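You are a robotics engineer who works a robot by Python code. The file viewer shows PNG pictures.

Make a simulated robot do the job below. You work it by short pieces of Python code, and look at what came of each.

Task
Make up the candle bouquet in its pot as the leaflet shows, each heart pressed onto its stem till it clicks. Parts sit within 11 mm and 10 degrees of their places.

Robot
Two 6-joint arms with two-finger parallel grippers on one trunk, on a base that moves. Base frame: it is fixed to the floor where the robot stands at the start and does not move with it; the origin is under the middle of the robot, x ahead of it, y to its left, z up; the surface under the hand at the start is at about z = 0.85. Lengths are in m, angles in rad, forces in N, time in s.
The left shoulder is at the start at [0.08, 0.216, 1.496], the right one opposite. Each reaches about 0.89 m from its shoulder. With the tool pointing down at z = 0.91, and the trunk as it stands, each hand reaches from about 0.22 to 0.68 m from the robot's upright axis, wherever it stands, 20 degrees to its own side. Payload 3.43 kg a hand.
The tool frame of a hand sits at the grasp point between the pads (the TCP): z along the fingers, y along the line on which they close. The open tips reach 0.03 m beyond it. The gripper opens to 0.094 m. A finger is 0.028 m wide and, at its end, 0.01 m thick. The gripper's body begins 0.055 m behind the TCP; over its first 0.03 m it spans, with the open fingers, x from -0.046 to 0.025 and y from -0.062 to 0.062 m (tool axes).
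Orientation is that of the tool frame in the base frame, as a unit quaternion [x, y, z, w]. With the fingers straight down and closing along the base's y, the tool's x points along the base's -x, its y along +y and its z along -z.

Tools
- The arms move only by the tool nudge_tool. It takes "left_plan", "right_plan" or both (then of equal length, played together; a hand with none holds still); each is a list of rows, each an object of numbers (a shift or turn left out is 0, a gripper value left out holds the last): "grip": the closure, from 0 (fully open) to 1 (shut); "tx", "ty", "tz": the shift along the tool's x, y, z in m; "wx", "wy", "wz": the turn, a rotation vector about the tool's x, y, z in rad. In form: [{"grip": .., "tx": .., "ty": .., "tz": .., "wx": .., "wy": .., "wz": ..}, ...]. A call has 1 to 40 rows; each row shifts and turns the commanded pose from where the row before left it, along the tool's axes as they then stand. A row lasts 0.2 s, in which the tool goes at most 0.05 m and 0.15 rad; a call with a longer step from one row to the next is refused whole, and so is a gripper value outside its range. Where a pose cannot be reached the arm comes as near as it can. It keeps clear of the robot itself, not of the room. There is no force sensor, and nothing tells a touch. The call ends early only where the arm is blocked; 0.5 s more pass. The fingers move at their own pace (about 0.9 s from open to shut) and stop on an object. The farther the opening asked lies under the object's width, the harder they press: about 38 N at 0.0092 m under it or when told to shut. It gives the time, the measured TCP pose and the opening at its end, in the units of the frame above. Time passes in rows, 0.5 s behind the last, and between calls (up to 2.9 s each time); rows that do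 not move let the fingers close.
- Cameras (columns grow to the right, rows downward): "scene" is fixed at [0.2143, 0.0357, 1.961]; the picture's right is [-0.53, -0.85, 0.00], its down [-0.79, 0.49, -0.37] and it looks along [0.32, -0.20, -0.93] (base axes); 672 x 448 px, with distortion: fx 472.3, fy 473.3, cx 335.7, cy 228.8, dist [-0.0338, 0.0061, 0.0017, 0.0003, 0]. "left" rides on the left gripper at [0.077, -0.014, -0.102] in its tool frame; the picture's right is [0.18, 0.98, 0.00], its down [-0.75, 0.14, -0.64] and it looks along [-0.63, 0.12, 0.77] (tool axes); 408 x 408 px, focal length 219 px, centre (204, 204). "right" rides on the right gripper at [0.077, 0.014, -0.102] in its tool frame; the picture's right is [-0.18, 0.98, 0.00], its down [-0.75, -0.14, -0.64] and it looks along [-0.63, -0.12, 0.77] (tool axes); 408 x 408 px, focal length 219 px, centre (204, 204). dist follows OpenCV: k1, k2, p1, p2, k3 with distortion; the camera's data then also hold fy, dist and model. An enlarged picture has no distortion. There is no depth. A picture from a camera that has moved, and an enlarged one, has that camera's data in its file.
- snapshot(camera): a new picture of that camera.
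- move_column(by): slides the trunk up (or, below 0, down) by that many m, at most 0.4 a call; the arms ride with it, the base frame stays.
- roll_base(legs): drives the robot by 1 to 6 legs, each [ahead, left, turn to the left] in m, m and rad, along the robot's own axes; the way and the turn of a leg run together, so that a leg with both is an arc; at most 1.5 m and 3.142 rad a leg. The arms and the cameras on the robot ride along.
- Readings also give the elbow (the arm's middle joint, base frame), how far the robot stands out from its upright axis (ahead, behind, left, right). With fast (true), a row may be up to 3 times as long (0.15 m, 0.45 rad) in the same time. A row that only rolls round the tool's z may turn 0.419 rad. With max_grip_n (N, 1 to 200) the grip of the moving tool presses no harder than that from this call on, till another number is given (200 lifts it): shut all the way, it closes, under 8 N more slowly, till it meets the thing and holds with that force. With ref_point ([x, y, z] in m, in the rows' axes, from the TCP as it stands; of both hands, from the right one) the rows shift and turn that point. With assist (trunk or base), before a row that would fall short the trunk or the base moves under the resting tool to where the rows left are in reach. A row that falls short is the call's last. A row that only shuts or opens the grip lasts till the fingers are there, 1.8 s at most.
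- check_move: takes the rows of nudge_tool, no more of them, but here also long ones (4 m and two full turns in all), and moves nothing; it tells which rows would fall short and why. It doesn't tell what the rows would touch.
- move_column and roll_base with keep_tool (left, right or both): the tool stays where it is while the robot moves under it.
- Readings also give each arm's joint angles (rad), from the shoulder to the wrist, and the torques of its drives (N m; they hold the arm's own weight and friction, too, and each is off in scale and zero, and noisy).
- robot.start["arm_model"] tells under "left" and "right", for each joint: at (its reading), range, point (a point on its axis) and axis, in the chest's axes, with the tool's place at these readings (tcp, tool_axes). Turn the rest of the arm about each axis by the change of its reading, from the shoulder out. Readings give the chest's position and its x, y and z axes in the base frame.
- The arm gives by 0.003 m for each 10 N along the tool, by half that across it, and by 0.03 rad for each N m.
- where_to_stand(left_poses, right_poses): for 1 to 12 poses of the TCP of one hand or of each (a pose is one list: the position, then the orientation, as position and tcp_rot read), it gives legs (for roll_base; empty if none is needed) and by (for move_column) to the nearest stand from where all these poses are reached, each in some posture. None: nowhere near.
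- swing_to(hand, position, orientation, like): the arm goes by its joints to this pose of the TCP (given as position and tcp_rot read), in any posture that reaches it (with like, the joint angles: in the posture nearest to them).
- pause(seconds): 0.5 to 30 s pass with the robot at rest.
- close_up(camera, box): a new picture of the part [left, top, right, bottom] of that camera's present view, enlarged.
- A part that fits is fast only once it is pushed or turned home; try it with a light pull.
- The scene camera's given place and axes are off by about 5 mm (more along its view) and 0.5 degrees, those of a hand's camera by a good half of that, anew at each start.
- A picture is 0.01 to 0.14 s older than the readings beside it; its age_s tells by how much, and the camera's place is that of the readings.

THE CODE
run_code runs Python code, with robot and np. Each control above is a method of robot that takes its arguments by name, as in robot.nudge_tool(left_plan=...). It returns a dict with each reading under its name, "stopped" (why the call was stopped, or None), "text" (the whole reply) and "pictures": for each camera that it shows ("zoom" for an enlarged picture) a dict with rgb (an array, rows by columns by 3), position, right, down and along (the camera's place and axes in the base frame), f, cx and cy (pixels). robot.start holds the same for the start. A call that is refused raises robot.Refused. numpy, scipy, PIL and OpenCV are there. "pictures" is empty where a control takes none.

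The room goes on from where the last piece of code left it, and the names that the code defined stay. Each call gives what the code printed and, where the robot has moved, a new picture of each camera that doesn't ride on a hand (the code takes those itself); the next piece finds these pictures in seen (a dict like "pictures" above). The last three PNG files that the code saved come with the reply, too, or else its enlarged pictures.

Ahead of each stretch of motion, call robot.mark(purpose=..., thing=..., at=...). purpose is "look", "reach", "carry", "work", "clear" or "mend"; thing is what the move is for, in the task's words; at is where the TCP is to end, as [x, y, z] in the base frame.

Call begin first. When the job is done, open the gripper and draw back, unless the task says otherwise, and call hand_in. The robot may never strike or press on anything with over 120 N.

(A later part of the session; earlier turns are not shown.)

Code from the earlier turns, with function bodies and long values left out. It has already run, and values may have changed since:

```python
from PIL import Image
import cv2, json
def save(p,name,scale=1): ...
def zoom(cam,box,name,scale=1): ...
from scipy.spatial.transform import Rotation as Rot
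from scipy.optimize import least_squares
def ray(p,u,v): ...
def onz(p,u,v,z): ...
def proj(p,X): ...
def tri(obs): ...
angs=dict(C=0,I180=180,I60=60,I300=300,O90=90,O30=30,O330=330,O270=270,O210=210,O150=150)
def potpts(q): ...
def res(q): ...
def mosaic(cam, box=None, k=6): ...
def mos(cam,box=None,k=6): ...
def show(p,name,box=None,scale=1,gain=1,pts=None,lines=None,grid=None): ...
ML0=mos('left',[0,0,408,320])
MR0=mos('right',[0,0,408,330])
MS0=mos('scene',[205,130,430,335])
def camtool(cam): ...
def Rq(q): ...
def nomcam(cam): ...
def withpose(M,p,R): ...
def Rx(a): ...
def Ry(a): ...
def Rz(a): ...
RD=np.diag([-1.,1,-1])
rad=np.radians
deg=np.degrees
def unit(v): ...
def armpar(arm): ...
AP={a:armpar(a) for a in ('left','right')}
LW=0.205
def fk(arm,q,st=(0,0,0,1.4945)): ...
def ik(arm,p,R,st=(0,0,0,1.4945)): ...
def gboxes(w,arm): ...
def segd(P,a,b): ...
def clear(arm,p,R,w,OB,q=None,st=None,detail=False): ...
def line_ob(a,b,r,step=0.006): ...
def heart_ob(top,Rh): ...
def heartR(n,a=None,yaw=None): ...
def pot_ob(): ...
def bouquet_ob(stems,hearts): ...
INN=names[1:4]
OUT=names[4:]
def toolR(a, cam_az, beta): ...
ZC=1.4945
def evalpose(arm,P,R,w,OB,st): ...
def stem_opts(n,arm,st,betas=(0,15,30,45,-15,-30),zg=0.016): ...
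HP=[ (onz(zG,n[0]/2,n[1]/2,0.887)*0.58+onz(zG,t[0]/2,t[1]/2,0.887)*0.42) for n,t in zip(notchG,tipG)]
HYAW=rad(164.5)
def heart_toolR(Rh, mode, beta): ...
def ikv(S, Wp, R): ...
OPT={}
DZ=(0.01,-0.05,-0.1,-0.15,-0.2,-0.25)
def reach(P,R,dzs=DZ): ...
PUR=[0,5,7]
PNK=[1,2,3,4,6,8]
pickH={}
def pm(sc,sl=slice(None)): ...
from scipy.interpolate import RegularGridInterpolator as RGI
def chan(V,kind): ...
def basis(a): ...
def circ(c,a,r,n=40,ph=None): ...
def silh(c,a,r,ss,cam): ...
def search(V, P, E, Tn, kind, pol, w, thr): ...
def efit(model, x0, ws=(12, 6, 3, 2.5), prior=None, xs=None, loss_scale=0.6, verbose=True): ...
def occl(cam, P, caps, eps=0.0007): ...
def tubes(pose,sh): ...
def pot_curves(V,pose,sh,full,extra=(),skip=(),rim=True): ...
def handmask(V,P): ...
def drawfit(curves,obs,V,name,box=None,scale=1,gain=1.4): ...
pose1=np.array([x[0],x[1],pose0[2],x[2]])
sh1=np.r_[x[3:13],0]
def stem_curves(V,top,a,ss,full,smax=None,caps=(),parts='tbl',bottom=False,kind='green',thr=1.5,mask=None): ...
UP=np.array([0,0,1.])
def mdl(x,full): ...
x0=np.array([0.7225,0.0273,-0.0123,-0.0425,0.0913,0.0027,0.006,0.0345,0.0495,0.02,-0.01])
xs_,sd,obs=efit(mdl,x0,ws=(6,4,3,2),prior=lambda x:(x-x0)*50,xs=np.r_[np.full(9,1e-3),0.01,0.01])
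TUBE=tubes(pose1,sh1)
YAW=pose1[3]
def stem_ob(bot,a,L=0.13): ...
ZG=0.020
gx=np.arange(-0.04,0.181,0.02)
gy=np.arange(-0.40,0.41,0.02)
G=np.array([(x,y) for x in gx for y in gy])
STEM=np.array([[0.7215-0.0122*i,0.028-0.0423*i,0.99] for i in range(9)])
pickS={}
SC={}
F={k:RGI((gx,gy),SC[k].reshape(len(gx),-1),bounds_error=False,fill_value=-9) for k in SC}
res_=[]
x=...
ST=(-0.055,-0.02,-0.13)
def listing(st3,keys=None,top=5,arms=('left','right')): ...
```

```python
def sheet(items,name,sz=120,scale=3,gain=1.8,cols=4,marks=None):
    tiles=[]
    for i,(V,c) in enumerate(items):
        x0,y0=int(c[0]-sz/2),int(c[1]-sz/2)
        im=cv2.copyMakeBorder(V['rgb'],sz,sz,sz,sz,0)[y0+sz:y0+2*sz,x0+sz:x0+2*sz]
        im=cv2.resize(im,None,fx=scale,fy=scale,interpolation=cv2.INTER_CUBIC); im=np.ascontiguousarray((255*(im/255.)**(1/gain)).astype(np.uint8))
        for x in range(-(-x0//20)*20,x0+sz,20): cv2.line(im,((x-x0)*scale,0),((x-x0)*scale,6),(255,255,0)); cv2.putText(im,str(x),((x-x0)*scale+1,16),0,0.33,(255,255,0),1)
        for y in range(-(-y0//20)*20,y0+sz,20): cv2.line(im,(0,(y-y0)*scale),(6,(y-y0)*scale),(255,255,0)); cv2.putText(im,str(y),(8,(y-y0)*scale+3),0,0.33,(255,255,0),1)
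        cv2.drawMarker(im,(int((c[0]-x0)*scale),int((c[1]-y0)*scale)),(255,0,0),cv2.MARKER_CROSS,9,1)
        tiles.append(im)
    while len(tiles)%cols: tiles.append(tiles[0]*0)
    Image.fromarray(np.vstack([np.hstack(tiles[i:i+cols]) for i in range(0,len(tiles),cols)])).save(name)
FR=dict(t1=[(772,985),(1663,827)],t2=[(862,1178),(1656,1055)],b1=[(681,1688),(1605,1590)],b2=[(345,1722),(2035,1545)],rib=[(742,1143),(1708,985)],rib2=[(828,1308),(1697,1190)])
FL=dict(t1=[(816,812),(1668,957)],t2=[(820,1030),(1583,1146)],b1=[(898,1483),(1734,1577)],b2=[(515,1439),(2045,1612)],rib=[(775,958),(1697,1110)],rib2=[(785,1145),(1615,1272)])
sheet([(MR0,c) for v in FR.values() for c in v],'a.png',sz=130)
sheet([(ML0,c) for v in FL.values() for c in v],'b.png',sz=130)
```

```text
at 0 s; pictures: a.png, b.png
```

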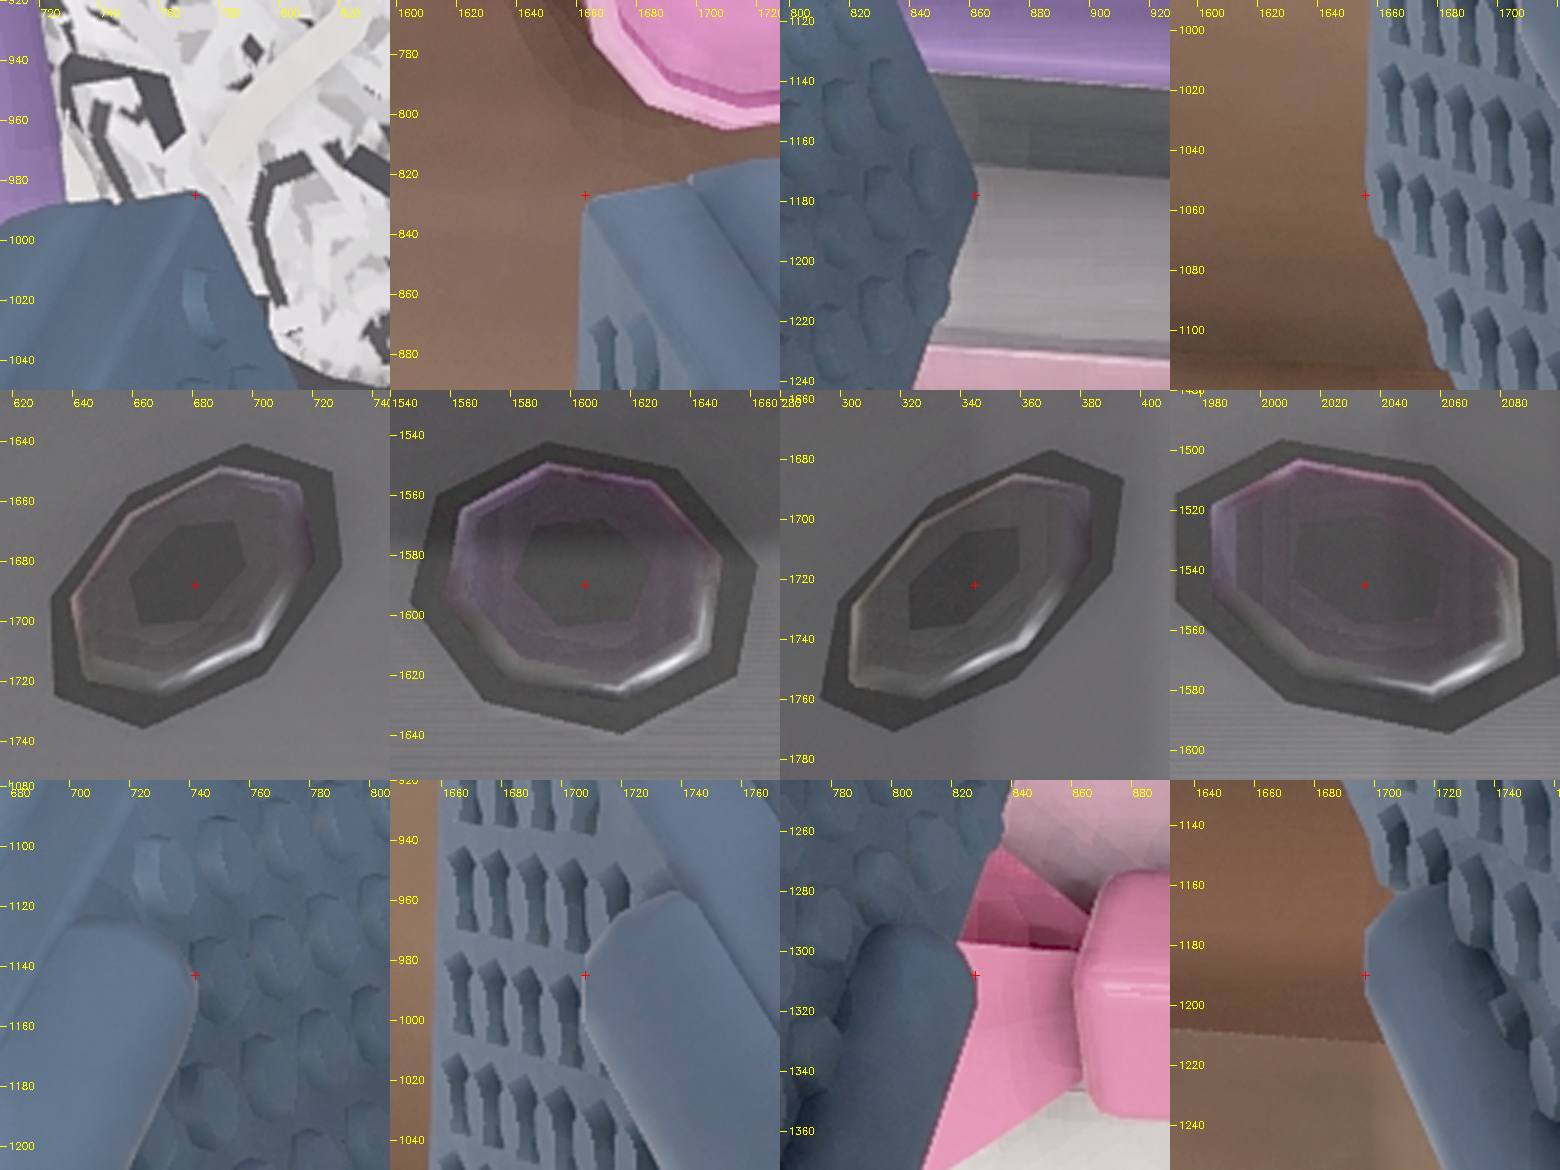

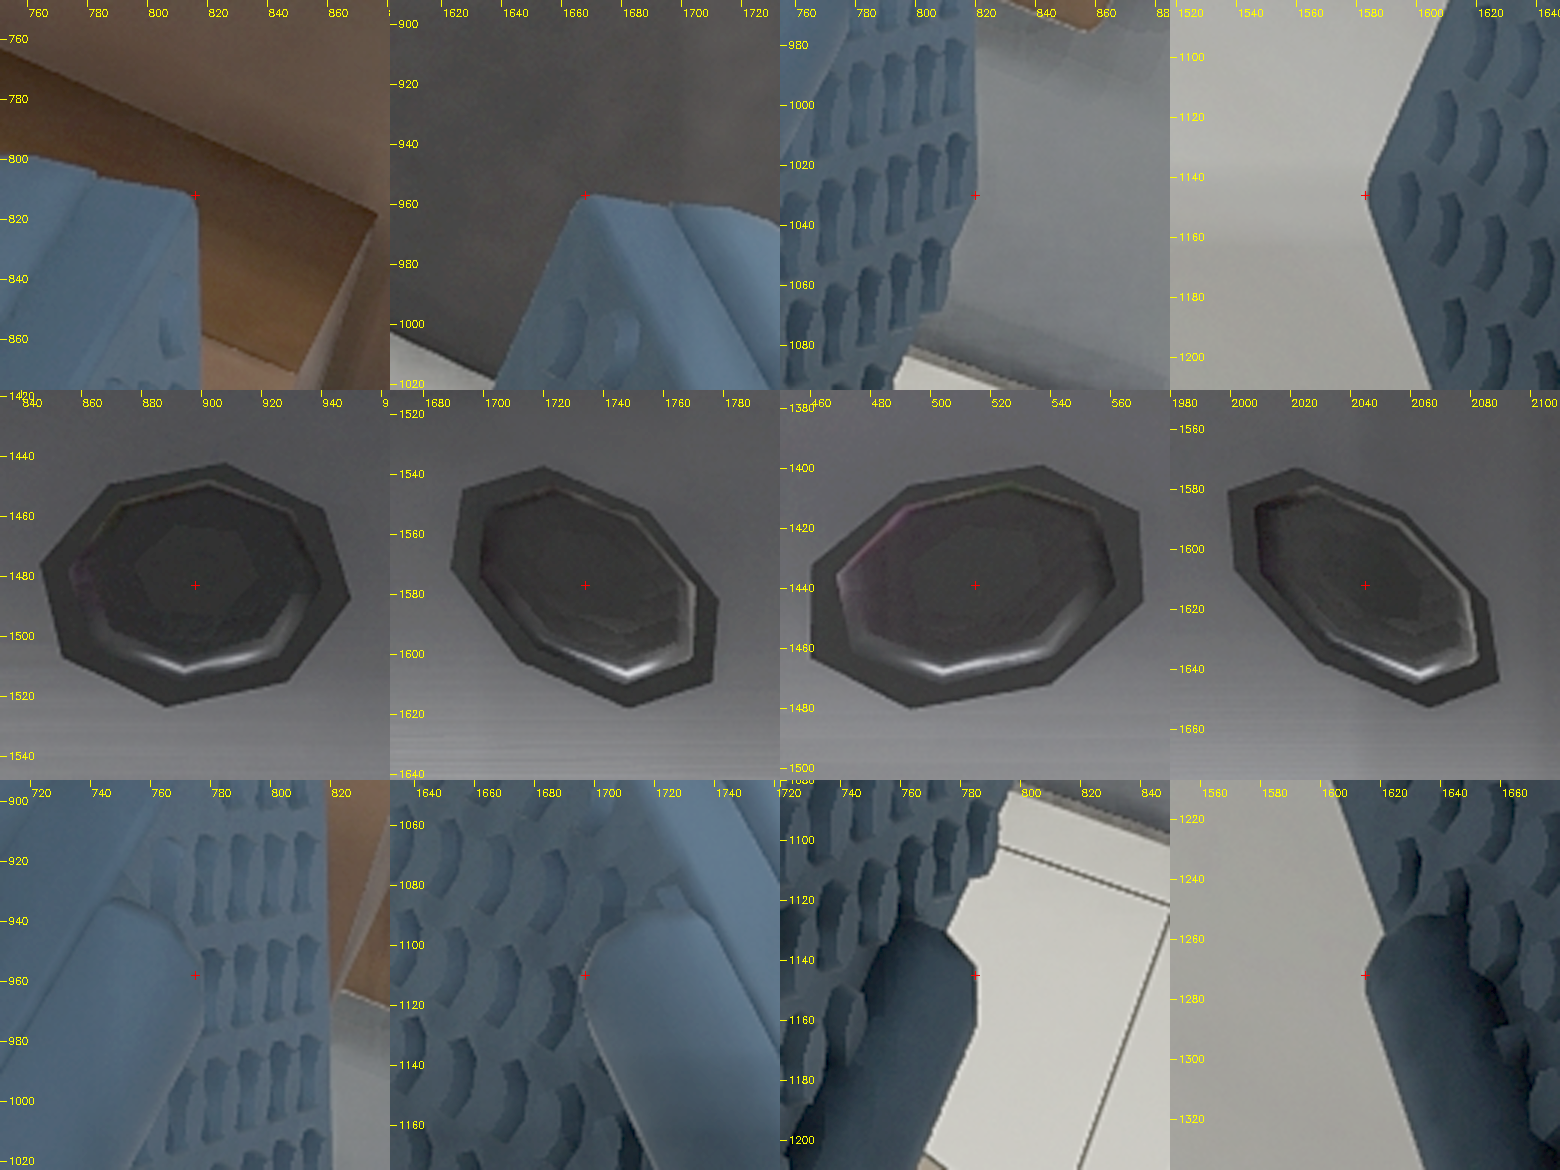

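```python
FR=dict(t1=[(774,984),(1662.5,828)],t2=[(862,1178),(1656,1055)],b1=[(681,1688.5),(1605,1591)],b2=[(344,1724),(2036,1545)])
FL=dict(t1=[(816.5,811.5),(1666,956.5)],t2=[(820.5,1030),(1583,1146)],b1=[(898,1483),(1734,1577.5)],b2=[(515.5,1439.5),(2044.5,1612.7)])
def camT(cam,d):
    p,R=nomcam(cam); return p+d[:3],Rot.from_rotvec(d[3:6]).as_matrix()@R
def fres(dl,dr,g):
    wx,yt,zt,xb,zb,y1,y2=g; r=[]
    for cam,M,Ft,d in (('left',ML0,FL,dl),('right',MR0,FR,dr)):
        V=withpose(M,*camT(cam,d))
        for k,P,sg in (('t1',(wx,yt,zt),1.5),('t2',(-wx,yt,zt),2.0),('b1',(xb,y1,zb),0.7),('b2',(xb,y2,zb),0.7)):
            r+=list(((proj(V,[[P[0],-P[1],P[2]],P])-Ft[k])/sg).ravel())
        r+=list(d[:3]/0.0025)+list(d[3:]/0.005)
    return np.r_[r,(wx-0.0135)/0.001,(yt-0.048)/0.001,(zt-0.030)/0.0004,(xb-0.025)/0.002]
s=least_squares(lambda x:fres(x[:6],x[6:12],x[12:]),np.r_[np.zeros(12),0.0135,0.048,0.03,0.025,-0.062,0.022,0.04],x_scale=1e-3)
print(s.x*1000); print(np.sqrt(np.diag(np.linalg.inv(s.jac.T@s.jac)))*1000); print(s.fun.round(1))
HE={'left':s.x[:6].copy(),'right':s.x[6:12].copy()}; FG=s.x[12:].copy()
# outline of a finger, taken on its near face
for cam,M,pts in (('right',MR0,[(1735,815),(1770,828),(1850,940),(1925,942),(2010,1055),(2215,1290),(2255,1288),(2385,1430),(1738,955),(1708,988),(1697,1186)]),):
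    p,R=camT(cam,HE[cam]); V=withpose(M,p,R)
    for u,v in pts:
        d=ray(V,u,v); print((u,v),[(p+d*(x-p[0])/d[0]).round(4) for x in (0.014,0.010,-0.012)])
```

```text
[  0.2457  -1.2335  -3.5187   0.2367  -2.8119   4.2987  -1.2734   0.5611   3.4181   1.4258   2.6231   2.4411  13.7943  48.0809  30.0026  24.0262 -64.4554
  21.8393  39.8149]
[0.8878 0.2599 1.3841 0.9472 3.3351 1.2086 0.8638 0.2422 1.3171 0.8198 3.3356 1.1824 0.161  0.4867 0.3957 0.5417 1.0063 0.2767 0.5009]
[-0.2  0.3  0.7  0.  -0.1  0.2 -0.1 -0.1  0.4 -0.2  0.3  0.1 -0.4 -0.  -0.4 -0.   0.1 -0.5 -1.4  0.  -0.6  0.9  0.  -0.6 -0.2  0.6  0.6 -0.6  0.2  0.1  0.1
  0.   0.1 -0.4 -0.1  0.3 -0.1  0.1 -0.5  0.2  1.4  0.3  0.5  0.5  0.3  0.1  0.  -0.5]
(1735, 815) [array([0.014 , 0.0552, 0.0299]), array([0.01  , 0.0579, 0.0382]), array([-0.012 ,  0.0724,  0.084 ])]
(1770, 828) [array([0.014 , 0.0574, 0.0257]), array([0.01  , 0.0602, 0.0338]), array([-0.012 ,  0.0754,  0.0781])]
(1850, 940) [array([0.014 , 0.0569, 0.0026]), array([0.01  , 0.0596, 0.0092]), array([-0.012 ,  0.0747,  0.0452])]
(1925, 942) [array([0.014 , 0.0621, 0.0004]), array([0.01  , 0.0652, 0.0068]), array([-0.012 ,  0.0821,  0.0421])]
(2010, 1055) [array([ 0.014 ,  0.0613, -0.0167]), array([ 0.01  ,  0.0644, -0.0114]), array([-0.012 ,  0.081 ,  0.0177])]
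(2215, 1290) [array([ 0.014 ,  0.0616, -0.0422]), array([ 0.01  ,  0.0647, -0.0385]), array([-0.012 ,  0.0814, -0.0184])]
(2255, 1288) [array([ 0.014 ,  0.0637, -0.0424]), array([ 0.01  ,  0.0668, -0.0388]), array([-0.012 ,  0.0843, -0.0187])]
(2385, 1430) [array([ 0.014 ,  0.0638, -0.0532]), array([ 0.01  ,  0.067 , -0.0503]), array([-0.012 ,  0.0846, -0.0341])]
(1738, 955) [array([0.014 , 0.0478, 0.0031]), array([0.01  , 0.0499, 0.0097]), array([-0.012 ,  0.0617,  0.0459])]
(1708, 988) [array([ 0.014 ,  0.044 , -0.0013]), array([0.01  , 0.0459, 0.005 ]), array([-0.012 ,  0.0564,  0.0396])]
(1697, 1186) [array([ 0.014 ,  0.0364, -0.0264]), array([ 0.01  ,  0.0378, -0.0218]), array([-0.012 ,  0.0456,  0.004 ])]
at 0 s; pictures: none, as the robot has not moved
```

```python
show(MR0,'a.png',box=[1600,470,2448,880],scale=2,grid=50)
show(MS0,'b.png',box=[680,530,1230,850],scale=3,gain=1.2,grid=50)
zI=zoom('scene',[425,48,485,88],'c.png',2)
```

```text
at 0 s; pictures: a.png, b.png, c.png
```

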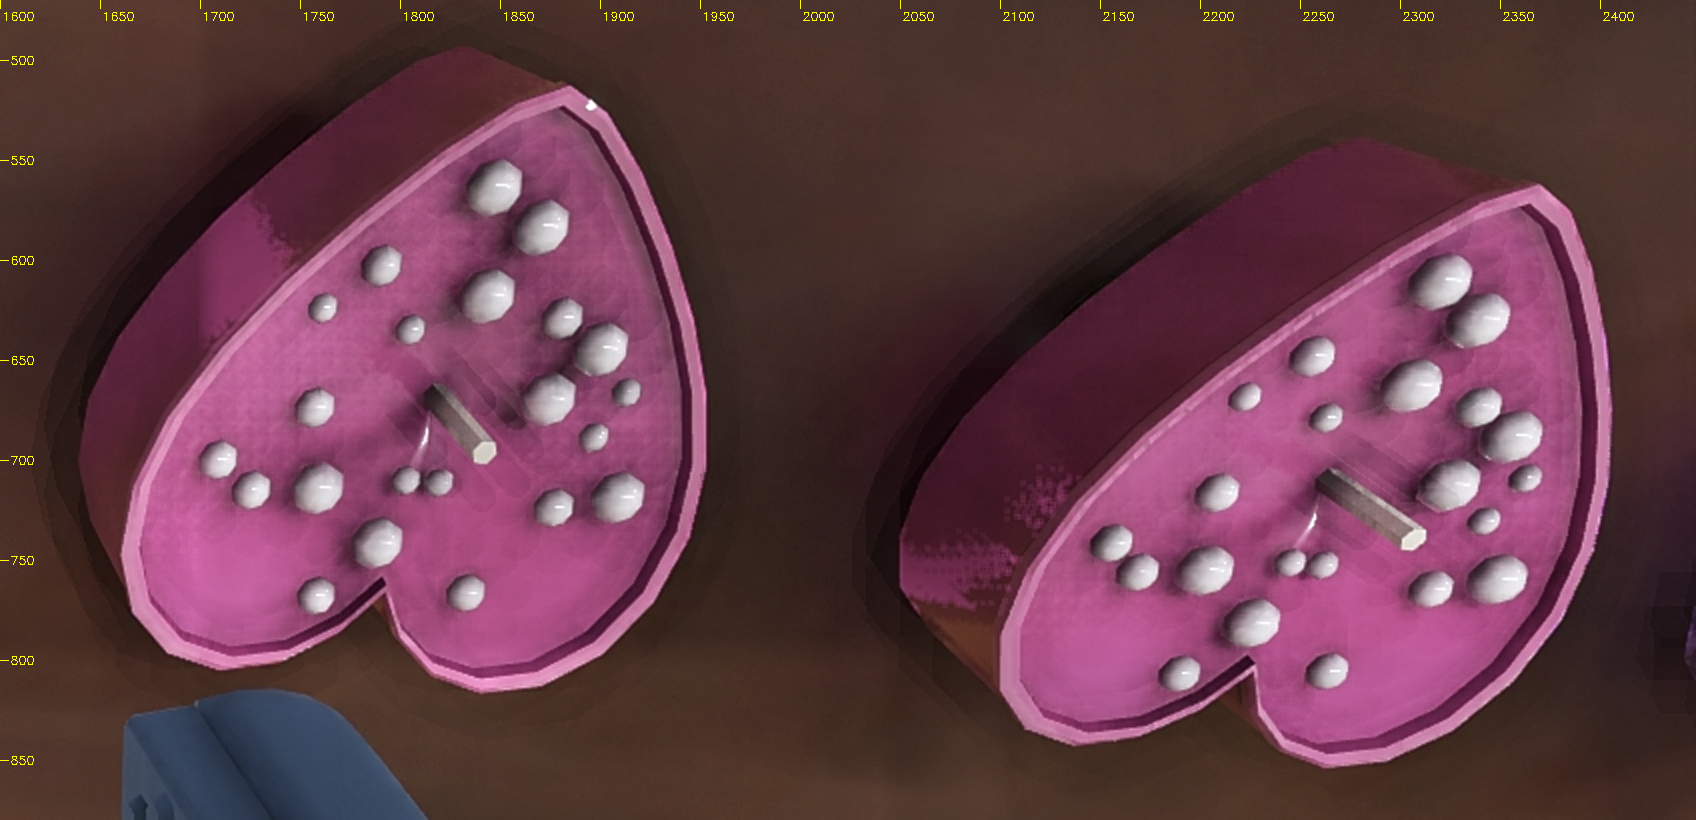

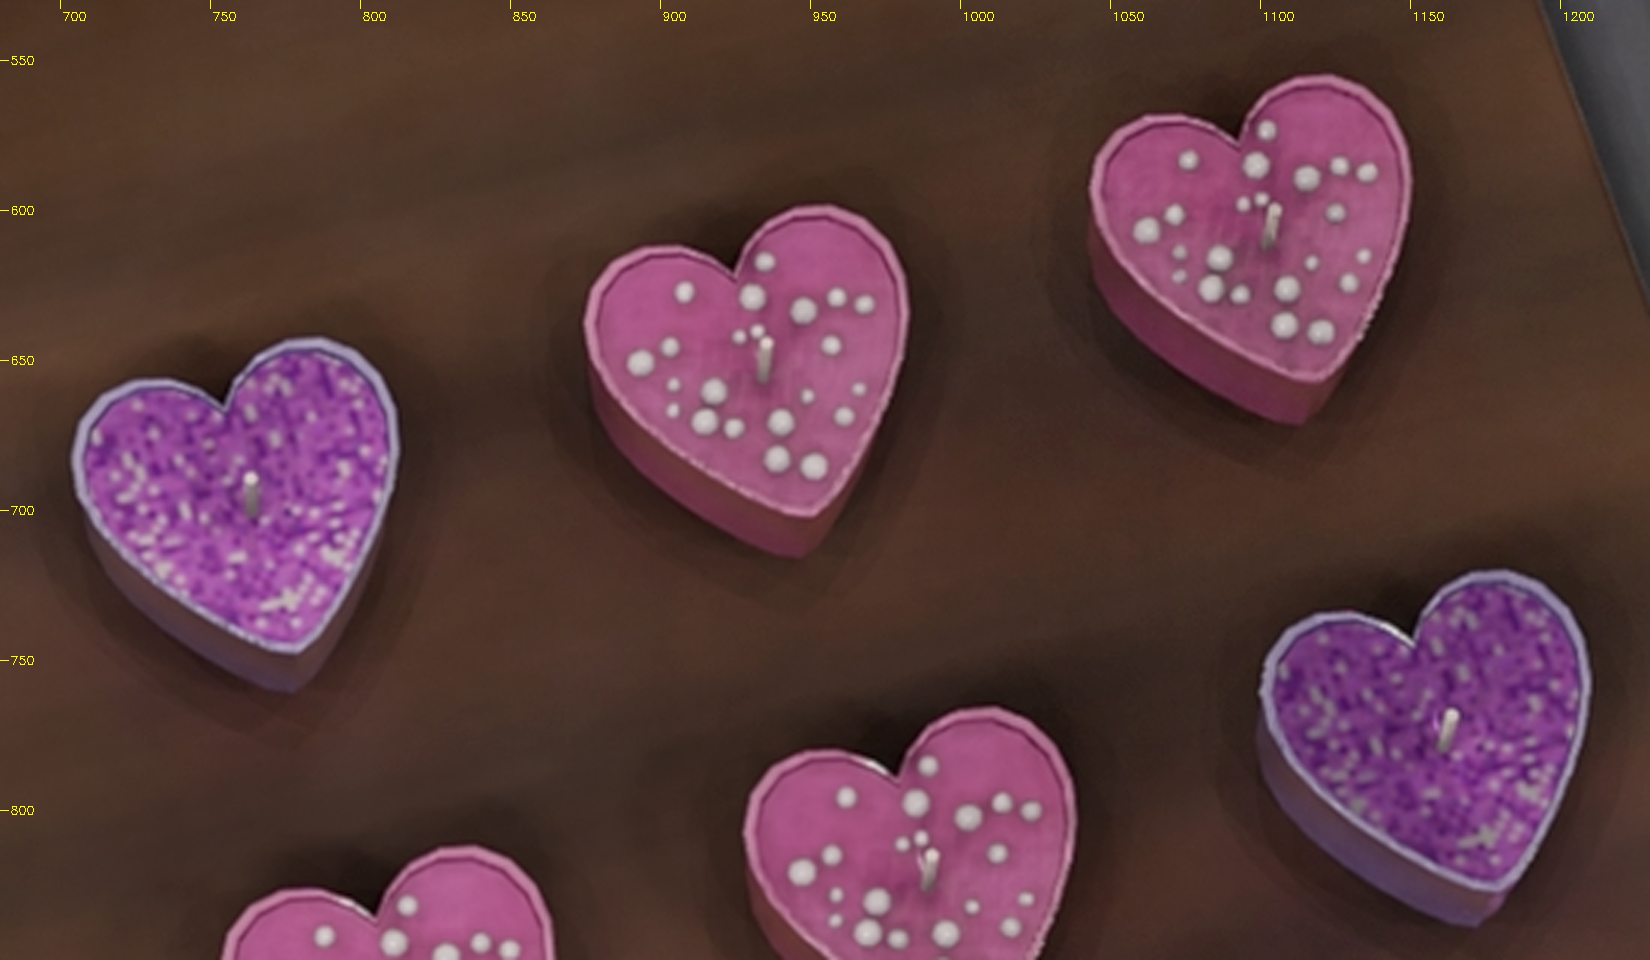

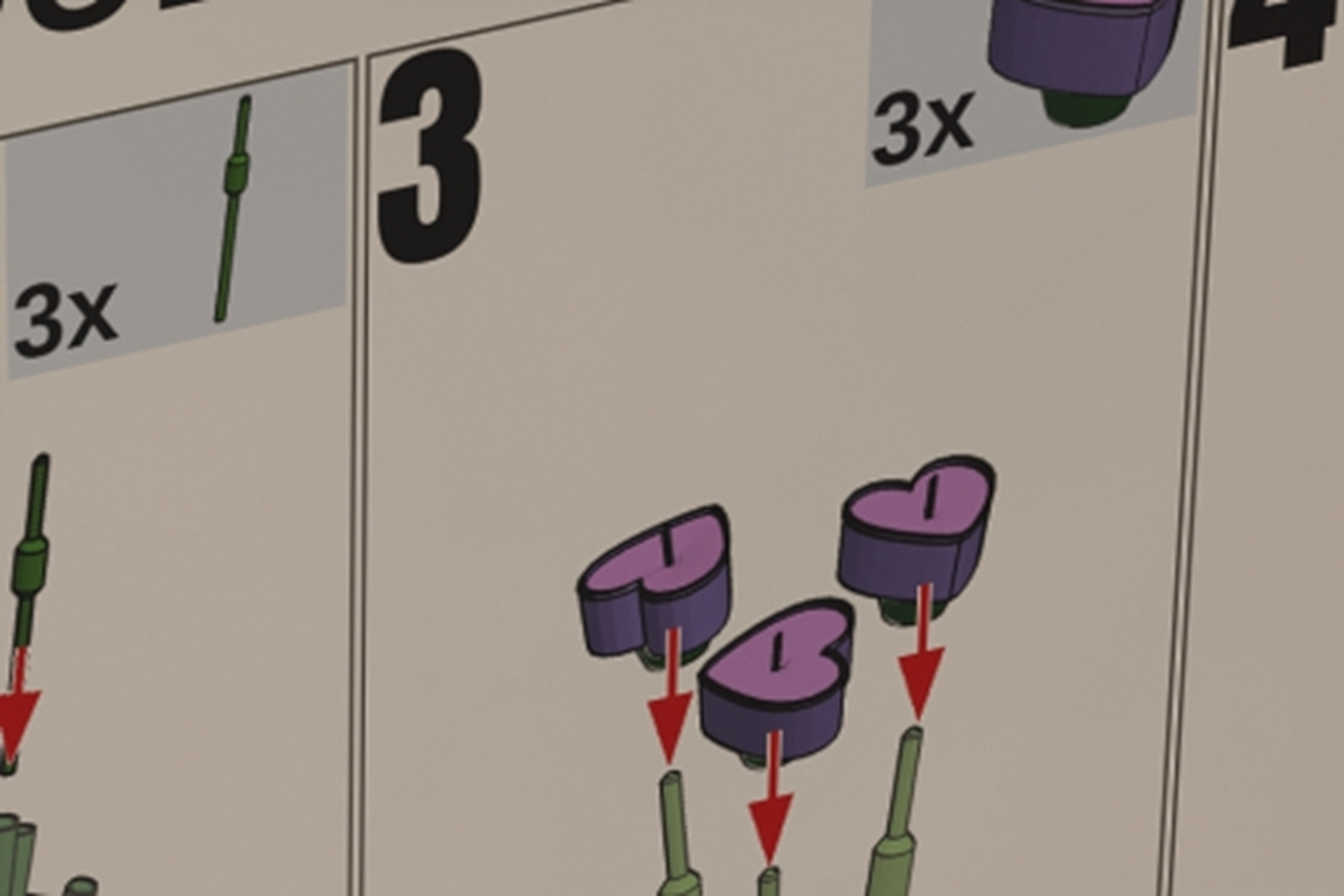

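```python
def calview(M,arm,p=None,R=None):
    # the picture's own data hold the nominal mount; put the calibrated mount in its place
    pn,Rn=nomcam(arm); Rc=np.c_[M['right'],M['down'],M['along']]; u,_,vt=np.linalg.svd(Rc); Rc=u@vt
    Rt=Rc@Rn.T; pt=M['position']-Rt@pn
    if p is not None: pt,Rt=p,R
    pc,Rcc=camT(arm,HE[arm]); V=withpose(M,pt+Rt@pc,Rt@Rcc); V['tp']=pt; V['tR']=Rt; V['arm']=arm; return V
VR0=calview(MR0,'right'); VL0=calview(ML0,'left')
print(VR0['tp'],Rot.from_matrix(VR0['tR']).as_quat(),VL0['tp'],Rot.from_matrix(VL0['tR']).as_quat())
for a,b in [((484,452),(1274,209)),((1413,538),(767,343)),((434,394),(1270,246)),((1328,481),(764,379))]:
    print(tri([(VR0,1600+a[0]/2,470+a[1]/2),(MS0,680+b[0]/3,530+b[1]/3)]))
ZH=0.887
out=np.array([(592,95),(608,112),(637,160),(668,235),(692,317),(706,400),(706,477),(688,545),(652,605),(603,654),(544,686),(480,692),(428,678),(396,635),(384,595),(338,637),(284,660),(220,669),(167,654),(132,612),(122,555),(134,488),(167,418),(222,345),(295,267),(365,205),(440,147),(515,103),(570,85)])/2+[1600,470]
Pw=np.array([onz(VR0,u,v,ZH) for u,v in out]); wick=onz(VR0,1600+434/2,470+394/2,ZH-0.001)
d=unit((Pw[0]+Pw[-1])/2-Pw[14]); print(deg(np.arctan2(d[1],d[0])))
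print((np.c_[(Pw-wick)@d,(Pw-wick)@np.cross(UP,d)]*1000).round(1))
s=least_squares(lambda z:proj(VR0,Pw[-1]-UP*z[0])-[1600+462/2,470+46/2],[0.02]); print('body',s.x,s.fun)
s=least_squares(lambda z:proj(VR0,wick+UP*z[0])-[1600+484/2,470+452/2],[0.02]); print('wick',s.x,s.fun)
# rack height, board height
print(tri([(VR0,1486,1262),(MS0,1076,338)]),tri([(VR0,1695,1277),(MS0,976,362)]))
print('rack corner low',tri([(VR0,1392,1094),(MS0,1124,398)]),'top',tri([(VR0,1409,1191),(MS0,1131,361)]))
```

```text
[ 0.5009 -0.3962  1.0005] [0.0004 1.     0.0001 0.0005] [0.6179 0.133  1.1136] [-0.0002  1.     -0.0007 -0.0005]
(array([ 0.5088, -0.3004,  0.8906]), [np.float64(0.00020766482813131754), np.float64(0.00020766482813143662)])
(array([ 0.5277, -0.2301,  0.8939]), [np.float64(0.00016374006133192627), np.float64(0.00016374006133182195)])
(array([ 0.5078, -0.3005,  0.8792]), [np.float64(0.0003172829828649215), np.float64(0.00031728298286478056)])
(array([ 0.5271, -0.2299,  0.8823]), [np.float64(0.0003363594722792936), np.float64(0.0003363594722789491)])
163.0443733972697
[[ 21.6  -2.7]
 [ 20.6  -4.3]
 [ 17.8  -7.8]
 [ 13.2 -12.4]
 [  7.8 -16.8]
 [  2.1 -20.7]
 [ -3.5 -23.4]
 [ -8.8 -24.5]
 [-13.8 -23.8]
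 [-18.1 -21.6]
 [-21.3 -17.9]
 [-22.4 -12.8]
 [-21.7  -8. ]
 [-18.5  -4. ]
 [-15.4  -1.7]
 [-19.1   0.7]
 [-21.5   4.4]
 [-22.8   9.4]
 [-22.1  14.2]
 [-19.   18.2]
 [-14.5  20.5]
 [ -9.2  21.3]
 [ -3.7  20.5]
 [  2.   18.1]
 [  8.   14.5]
 [ 12.7  10.9]
 [ 17.1   6.9]
 [ 20.5   2.7]
 [ 22.   -0.8]]
body [0.0198] [ 5.2001 -8.927 ]
wick [0.0121] [ 3.0945 -3.3954]
(array([ 0.6168, -0.36  ,  0.8879]), [np.float64(0.0021593134447882955), np.float64(0.0021593134447883905)]) (array([ 0.629 , -0.3167,  0.8888]), [np.float64(0.0016341520308231876), np.float64(0.001634152030823307)])
rack corner low (array([ 0.5951, -0.3746,  0.8517]), [np.float64(0.002086333463296678), np.float64(0.0020863334632966342)]) top (array([ 0.596 , -0.3744,  0.886 ]), [np.float64(0.0020190013689976275), np.float64(0.002019001368997486)])
at 0 s; pictures: none, as the robot has not moved
```

```python
HO=np.array([(21.9,0),(21.8,1.0),(20.5,3.4),(17.5,7.3),(13,11.6),(7.9,15.6),(2.05,19.4),(-3.6,21.95),(-9,22.9),(-14.15,22.15),(-18.55,19.9),(-21.7,16.05),(-22.6,11.1),(-21.6,6.2),(-18.8,2.35),(-15.4,0)])/1000
HO=np.r_[HO,HO[-2:0:-1]*[1,-1]]
def heart_ob(top,Rh):
    P=[np.c_[HO*k,np.full(len(HO),z)] for k,z in ((1,0),(1,-0.01),(1,-0.02),(0.5,0),(0.45,-0.032))]+[np.array([[0,0,0.005],[0,0,0.011]])]
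    P=np.concatenate(P)@Rh.T+top; return np.c_[P,np.full(len(P),0.001)]
AWAY=np.array([np.cos(rad(-16)),np.sin(rad(-16)),0]); RIGHT=np.cross(AWAY,UP)
def card_ob(base,top=1.076):
    P=[base*[1,1,0]+RIGHT*s+UP*z for s in np.linspace(-0.026,0.026,9) for z in np.linspace(top-0.038,top-0.003,6)]
    return np.r_[np.c_[P,np.full(len(P),0.004)],line_ob(base,base*[1,1,0]+UP*(top-0.04),0.003)]
WORLD={'pot':pot_ob(),'card':card_ob(np.array([0.6115,-0.3535,0.896]))}
for i,s in enumerate(STEM): WORLD['rs%d'%i]=stem_ob(s-UP*0.13,UP)
for i,h in enumerate(HP): WORLD['bh%d'%i]=heart_ob(h,Rz(HYAW))
c0=np.array([0.8214,0.0528,0.85])
WORLD['leaf']=np.array([[*(c0+RIGHT*s+(AWAY*0.35+UP)*z),0.005] for s in np.arange(0,0.9,0.025) for z in np.arange(0,0.3,0.025)])
WORLD['rack']=np.array([[*(STEM[0]*[1,1,0]+RIGHT*s+AWAY*t+UP*0.893),0.006] for s in np.arange(-0.015,0.42,0.01) for t in (-0.012,0,0.012)])
def obs_(excl=()): return np.concatenate([v for k,v in WORLD.items() if k not in excl])
def R2v(R,psi):
    z=R[:,2]; ax=np.cross(-UP,z); s=np.linalg.norm(ax); t=ax/s*np.arctan2(s,-z[2]) if s>1e-9 else np.zeros(3)
    M=Rot.from_rotvec(-t).as_matrix()@R@RD; y=np.arctan2(M[1,0],M[0,0]); y=(y-psi+np.pi)%(2*np.pi)-np.pi+psi
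    return np.array([t[0],t[1],y])
def v2R(v): return Rot.from_rotvec([v[0],v[1],0]).as_matrix()@Rz(v[2])@RD
STATE=dict(st=[0,0,0,1.4945])
CMD={'right':(VR0['tp']*0+[0.4999,-0.3962,0.9995],RD.copy()),'left':(np.array([0.6188,0.1323,1.113]),RD.copy())}
def mkpath(arm,way,n=None,vmax=0.036,wmax=0.125,start=None):
    # way: list of (p,R[,blend radius[,speed cap on the leg leading to it]])
    p0,R0=start or CMD[arm]; st=STATE['st']; S=np.array([st[0],st[1],0])+Rz(st[2])@AP[arm]['S']
    K=[];rb=[0];vc=[vmax]
    for w in [(p0,R0)]+list(way):
        W=w[0]-w[1][:,2]*LW-S; K.append(np.r_[w[0],R2v(w[1],np.arctan2(W[1],W[0]))])
    for w in way: rb.append(w[2] if len(w)>2 else 0.03); vc.append(w[3] if len(w)>3 else vmax)
    K=np.array(K); sc=np.r_[1,1,1,np.full(3,vmax/wmax)]; ln=lambda d:max(np.linalg.norm(d[:3]),np.linalg.norm(d[3:])*vmax/wmax,1e-9)
    D=[K[0]];Vc=[vc[1]]
    for i in range(1,len(K)):
        if i<len(K)-1:
            a=K[i]+(K[i-1]-K[i])*min(0.5,rb[i]/ln(K[i]-K[i-1])); b=K[i]+(K[i+1]-K[i])*min(0.5,rb[i]/ln(K[i+1]-K[i]))
        else: a=K[i]
        seg=list(np.linspace(D[-1],a,60)[1:]); D+=seg; Vc+=[vc[i]]*len(seg)
        if i<len(K)-1:
            for t in np.linspace(0,1,30)[1:]: D.append((1-t)**2*a+2*t*(1-t)*K[i]+t*t*b); Vc.append(max(vc[i],vc[i+1]))
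    D=np.array(D); RR=Rot.from_matrix([v2R(d[3:]) for d in D])
    ds=np.maximum(np.maximum(np.linalg.norm(np.diff(D[:,:3],axis=0),axis=1),(RR[:-1].inv()*RR[1:]).magnitude()*vmax/wmax),1e-9)
    v=np.array(Vc,float); acc=0.013; v[0]=v[-1]=0.002
    for i in range(1,len(v)): v[i]=min(v[i],np.sqrt(v[i-1]**2+2*acc*ds[i-1]))
    for i in range(len(v)-2,-1,-1): v[i]=min(v[i],np.sqrt(v[i+1]**2+2*acc*ds[i]))
    t=np.r_[0,np.cumsum(ds/((v[1:]+v[:-1])/2))]; n=n or max(1,int(np.ceil(t[-1])))
    Q=np.array([np.interp(np.linspace(0,t[-1],n+1)[1:],t,D[:,j]) for j in range(6)]).T
    return [(q[:3],v2R(q[3:])) for q in Q]
def torows(arm,path,grip=None):
    p,R=CMD[arm]; rows=[]
    for i,(p2,R2) in enumerate(path):
        t=R.T@(p2-p); w=Rot.from_matrix(R.T@R2).as_rotvec(); row=dict(zip(('tx','ty','tz','wx','wy','wz'),map(float,np.r_[t,w])))
        g=grip[i] if isinstance(grip,(list,np.ndarray)) else grip
        if g is not None: row['grip']=float(g)
        rows.append(row); p,R=p2,R2
    return rows
def gv(w): return float(np.clip(1-w/0.094,0,1))
def audit(arm,path,w,excl=(),held=None,hexcl=(),st=None,v=True):
    st=st or STATE['st']; ms=[];cs=[];hs=[];qs=[]; keys=[k for k in WORLD if k not in excl]
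    for i,(p,R) in enumerate(path):
        q,m=ik(arm,p,R,st); ms.append(m); qs.append(q if q is not None else np.full(7,np.nan)); wi=w[i] if isinstance(w,(list,np.ndarray)) else w
        cs.append(min((clear(arm,p,R,wi,WORLD[k],q,st),k) for k in keys))
        if held is not None:
            H=held[:,:3]@R.T+p
            hs.append(min(((np.linalg.norm(H[:,None]-WORLD[k][None,:,:3],axis=2)-held[:,3:4]-WORLD[k][None,:,3]).min(),k) for k in keys if k not in hexcl))
    i=int(np.argmin(ms)); j=min(range(len(cs)),key=lambda j:cs[j][0])
    s='%s: %d rows, margin %.2f at %d (end %.2f), clear %.0f mm %s at %d, joint step %.2f'%(arm,len(path),ms[i],i,ms[-1],cs[j][0]*1000,cs[j][1],j,np.nanmax(np.abs(np.diff(qs,axis=0))) if len(qs)>1 else 0)
    if hs: j=min(range(len(hs)),key=lambda j:hs[j][0]); s+=', held %.0f mm %s at %d'%(hs[j][0]*1000,hs[j][1],j)
    if v: print(s)
    return min(ms),min(c[0] for c in cs)
LOG=[]
def after(r):
    global LAST; LAST=r; LOG.append({k:v for k,v in r.items() if k not in('pictures','text')})
    ch=np.array(r['chest axes']); STATE['st']=[r['chest position'][0],r['chest position'][1],np.arctan2(ch[0][1],ch[0][0]),r['chest position'][2]]
    if r['stopped']: print('STOPPED',r['stopped'],r['text'])
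def go(paths,grips={},**kw):
    r=robot.nudge_tool(**{a+'_plan':torows(a,p,grips.get(a)) for a,p in paths.items()},**kw); after(r)
    for a,p in paths.items():
        CMD[a]=p[-1]; e=np.array(r[a+'_position'])-CMD[a][0]; w=Rot.from_matrix(Rq(r[a+'_tcp_rot'])@CMD[a][1].T).as_rotvec()
        print(a,'t',r['time_s'],'at',r[a+'_position'],'err mm',(e*1000).round(1),'mrad',(w*1000).round(0),'grip',r[a+'_grip_width'],'chest z',r['chest position'][2])
    return r
print('floor things left',onz(VL0,2160,1250,0),onz(VL0,1990,1140,0),onz(VL0,1105,785,0),onz(VL0,1640,1020,0))
RL=toolR(UP,rad(130),rad(70)); pL=np.array([0.36,0.43,1.075])-RL@nomcam('left')[0]; print(pL)
for b in (35,40,45):
  for az in (150,164,180,195):
    R=toolR(UP,rad(az),rad(b)); p=STEM[8]-UP*0.0425-R[:,2]*ZG
    print(b,az,end=' '); audit('right',[(p-R[:,2]*0.05,R),(p,R),(p+UP*0.025,R),(p+UP*0.05,R)],0.032,excl=['rs8'])
for b in (35,45):
  for az in (150,165,180,195,210,225):
    T,a=TUBE['I180']; R=toolR(a,rad(az),rad(b)); p=T+a*0.0575-R[:,2]*ZG
    print('place',b,az,end=' '); audit('right',[(p+a*0.06,R),(p,R)],0.032)
```

```text
floor things left [1.381  1.4403 0.    ] [1.265  1.1427 0.    ] [1.0344 0.0906 0.    ] [1.1866 0.6865 0.    ]
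[0.4493 0.3454 1.1125]
35 150 right: 4 rows, margin 0.76 at 0 (end 0.77), clear 1 mm card at 1, joint step 0.22
35 164 right: 4 rows, margin 0.79 at 1 (end 0.81), clear -2 mm card at 1, joint step 0.23
35 180 right: 4 rows, margin 0.80 at 1 (end 0.81), clear -10 mm card at 1, joint step 0.23
35 195 right: 4 rows, margin 0.74 at 0 (end 0.74), clear -18 mm card at 1, joint step 0.22
40 150 right: 4 rows, margin 0.75 at 1 (end 0.86), clear 5 mm rs7 at 1, joint step 0.22
40 164 right: 4 rows, margin 0.68 at 1 (end 0.83), clear 7 mm card at 3, joint step 0.23
40 180 right: 4 rows, margin 0.69 at 1 (end 0.84), clear -6 mm card at 2, joint step 0.23
40 195 right: 4 rows, margin 0.78 at 1 (end 0.83), clear -12 mm card at 1, joint step 0.22
45 150 right: 4 rows, margin 0.65 at 1 (end 0.80), clear 5 mm rs7 at 1, joint step 0.22
45 164 right: 4 rows, margin 0.56 at 1 (end 0.72), clear 9 mm rs7 at 1, joint step 0.23
45 180 right: 4 rows, margin 0.58 at 1 (end 0.73), clear 1 mm card at 2, joint step 0.23
45 195 right: 4 rows, margin 0.70 at 1 (end 0.84), clear -10 mm card at 2, joint step 0.22
place 35 150 right: 2 rows, margin 0.09 at 0 (end 0.21), clear 37 mm pot at 1, joint step 0.13
place 35 165 right: 2 rows, margin 0.17 at 0 (end 0.31), clear 37 mm pot at 1, joint step 0.14
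place 35 180 right: 2 rows, margin 0.24 at 0 (end 0.39), clear 36 mm pot at 1, joint step 0.15
place 35 195 right: 2 rows, margin 0.29 at 0 (end 0.45), clear 37 mm pot at 1, joint step 0.17
place 35 210 right: 2 rows, margin 0.30 at 0 (end 0.48), clear 37 mm pot at 1, joint step 0.18
place 35 225 right: 2 rows, margin 0.28 at 0 (end 0.45), clear 37 mm pot at 1, joint step 0.17
place 45 150 right: 2 rows, margin 0.18 at 0 (end 0.29), clear 36 mm pot at 1, joint step 0.12
place 45 165 right: 2 rows, margin 0.30 at 0 (end 0.43), clear 36 mm pot at 1, joint step 0.13
place 45 180 right: 2 rows, margin 0.41 at 0 (end 0.56), clear 36 mm pot at 1, joint step 0.15
place 45 195 right: 2 rows, margin 0.49 at 0 (end 0.65), clear 36 mm pot at 1, joint step 0.17
place 45 210 right: 2 rows, margin 0.51 at 0 (end 0.61), clear 36 mm pot at 1, joint step 0.18
place 45 225 right: 2 rows, margin 0.48 at 0 (end 0.62), clear 37 mm pot at 1, joint step 0.18
at 0 s; pictures: none, as the robot has not moved
```

```python
Rg=toolR(UP,rad(161),rad(45)); pg=STEM[8]-UP*0.0425-Rg[:,2]*ZG; pre=pg-Rg[:,2]*0.05
PR=mkpath('right',[(pre,Rg)]); PL=mkpath('left',[(pL,RL)]); n=max(len(PR),len(PL)); PR=mkpath('right',[(pre,Rg)],n=n); PL=mkpath('left',[(pL,RL)],n=n)
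audit('right',PR,list(np.linspace(0.094,0.032,n))); audit('left',PL,0.094)
print(robot.check_move(left_plan=torows('left',PL),right_plan=torows('right',PR,gv(0.032)))['text'])
print(ik('left',pL,RL))
```

```text
right: 15 rows, margin 0.19 at 0 (end 0.71), clear 21 mm card at 12, joint step 0.09
left: 15 rows, margin 0.01 at 0 (end 0.21), clear 117 mm pot at 0, joint step 0.14
every row is in reach
(array([ 0.8454,  0.048 ,  0.    ,  1.7893,  1.2648, -1.7958, -1.3651]), np.float64(0.2113248727361674))
at 0 s; pictures: scene
```

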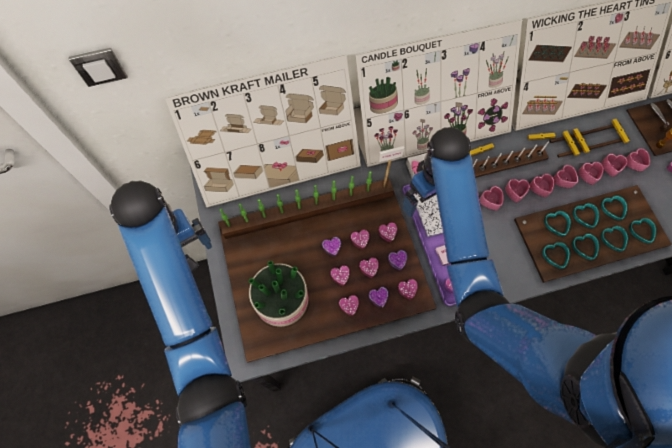

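```python
robot.mark(purpose='reach',thing='stem',at=pg.tolist())
r=go({'right':PR,'left':PL},{'right':gv(0.032)})
print(r['text']); print(r['pictures'].keys())
VR1=calview(mos('right',[0,0,408,270]),'right'); show(VR1,'a.png',scale=0.6,grid=200)
sl=robot.snapshot(camera='left')['pictures']['left']; save(sl,'b.png',2)
print(VR1['tp']-CMD['right'][0],Rot.from_matrix(VR1['tR']@CMD['right'][1].T).as_rotvec())
```

```text
right t 3.5 at [0.5773, -0.2938, 0.998] err mm [0.2 0.5 1. ] mrad [-1.  4.  0.] grip 0.0324 chest z 1.4945
left t 3.5 at [0.4486, 0.3467, 1.1124] err mm [-0.7  1.3 -0.1] mrad [-0.  3. -4.] grip 0.0941 chest z 1.4945
time_s: 3.5
left_position: [0.4486, 0.3467, 1.1124]
left_tcp_rot: [0.347, 0.742, -0.244, 0.518]
left_grip_width: 0.0941
left_joint angles: [0.846, 0.052, 0.0, 1.784, 1.264, -1.799, -1.365]
left_joint torques: [0.01, 9.91, -0.25, 7.64, 0.9, 0.29, -0.01]
left_elbow: [0.1181, 0.2573, 1.1364]
right_position: [0.5773, -0.2938, 0.998]
right_tcp_rot: [0.152, 0.912, -0.064, 0.376]
right_grip_width: 0.0324
right_joint angles: [0.086, 0.014, 0.0, 1.702, -0.215, -0.96, 0.3]
right_joint torques: [-0.5, 10.25, 0.33, 7.92, -0.3, 0.9, -0.04]
right_elbow: [0.1219, -0.2198, 1.1339]
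left joints allow a turn about the tool's z of: [1.571, -4.363]
right joints allow a turn about the tool's z of: [2.618, -3.316]
trunk travel left (down, up): [-0.827, 0.013]
robot x, y, heading: [0.0023, -0.0018, 0.002]
stands out: [0.615, 0.332, 0.558, 0.332]
chest position: [0.0003, 0.0005, 1.4945]
chest axes: [[1.0, 0.0, -0.0003], [0.0, 1.0, -0.0001], [0.0003, 0.0001, 1.0]]
dict_keys([])
[0.0003 0.0006 0.0013] [-0.0001  0.0037 -0.0018]
at 4 s; pictures: scene, a.png, b.png
```

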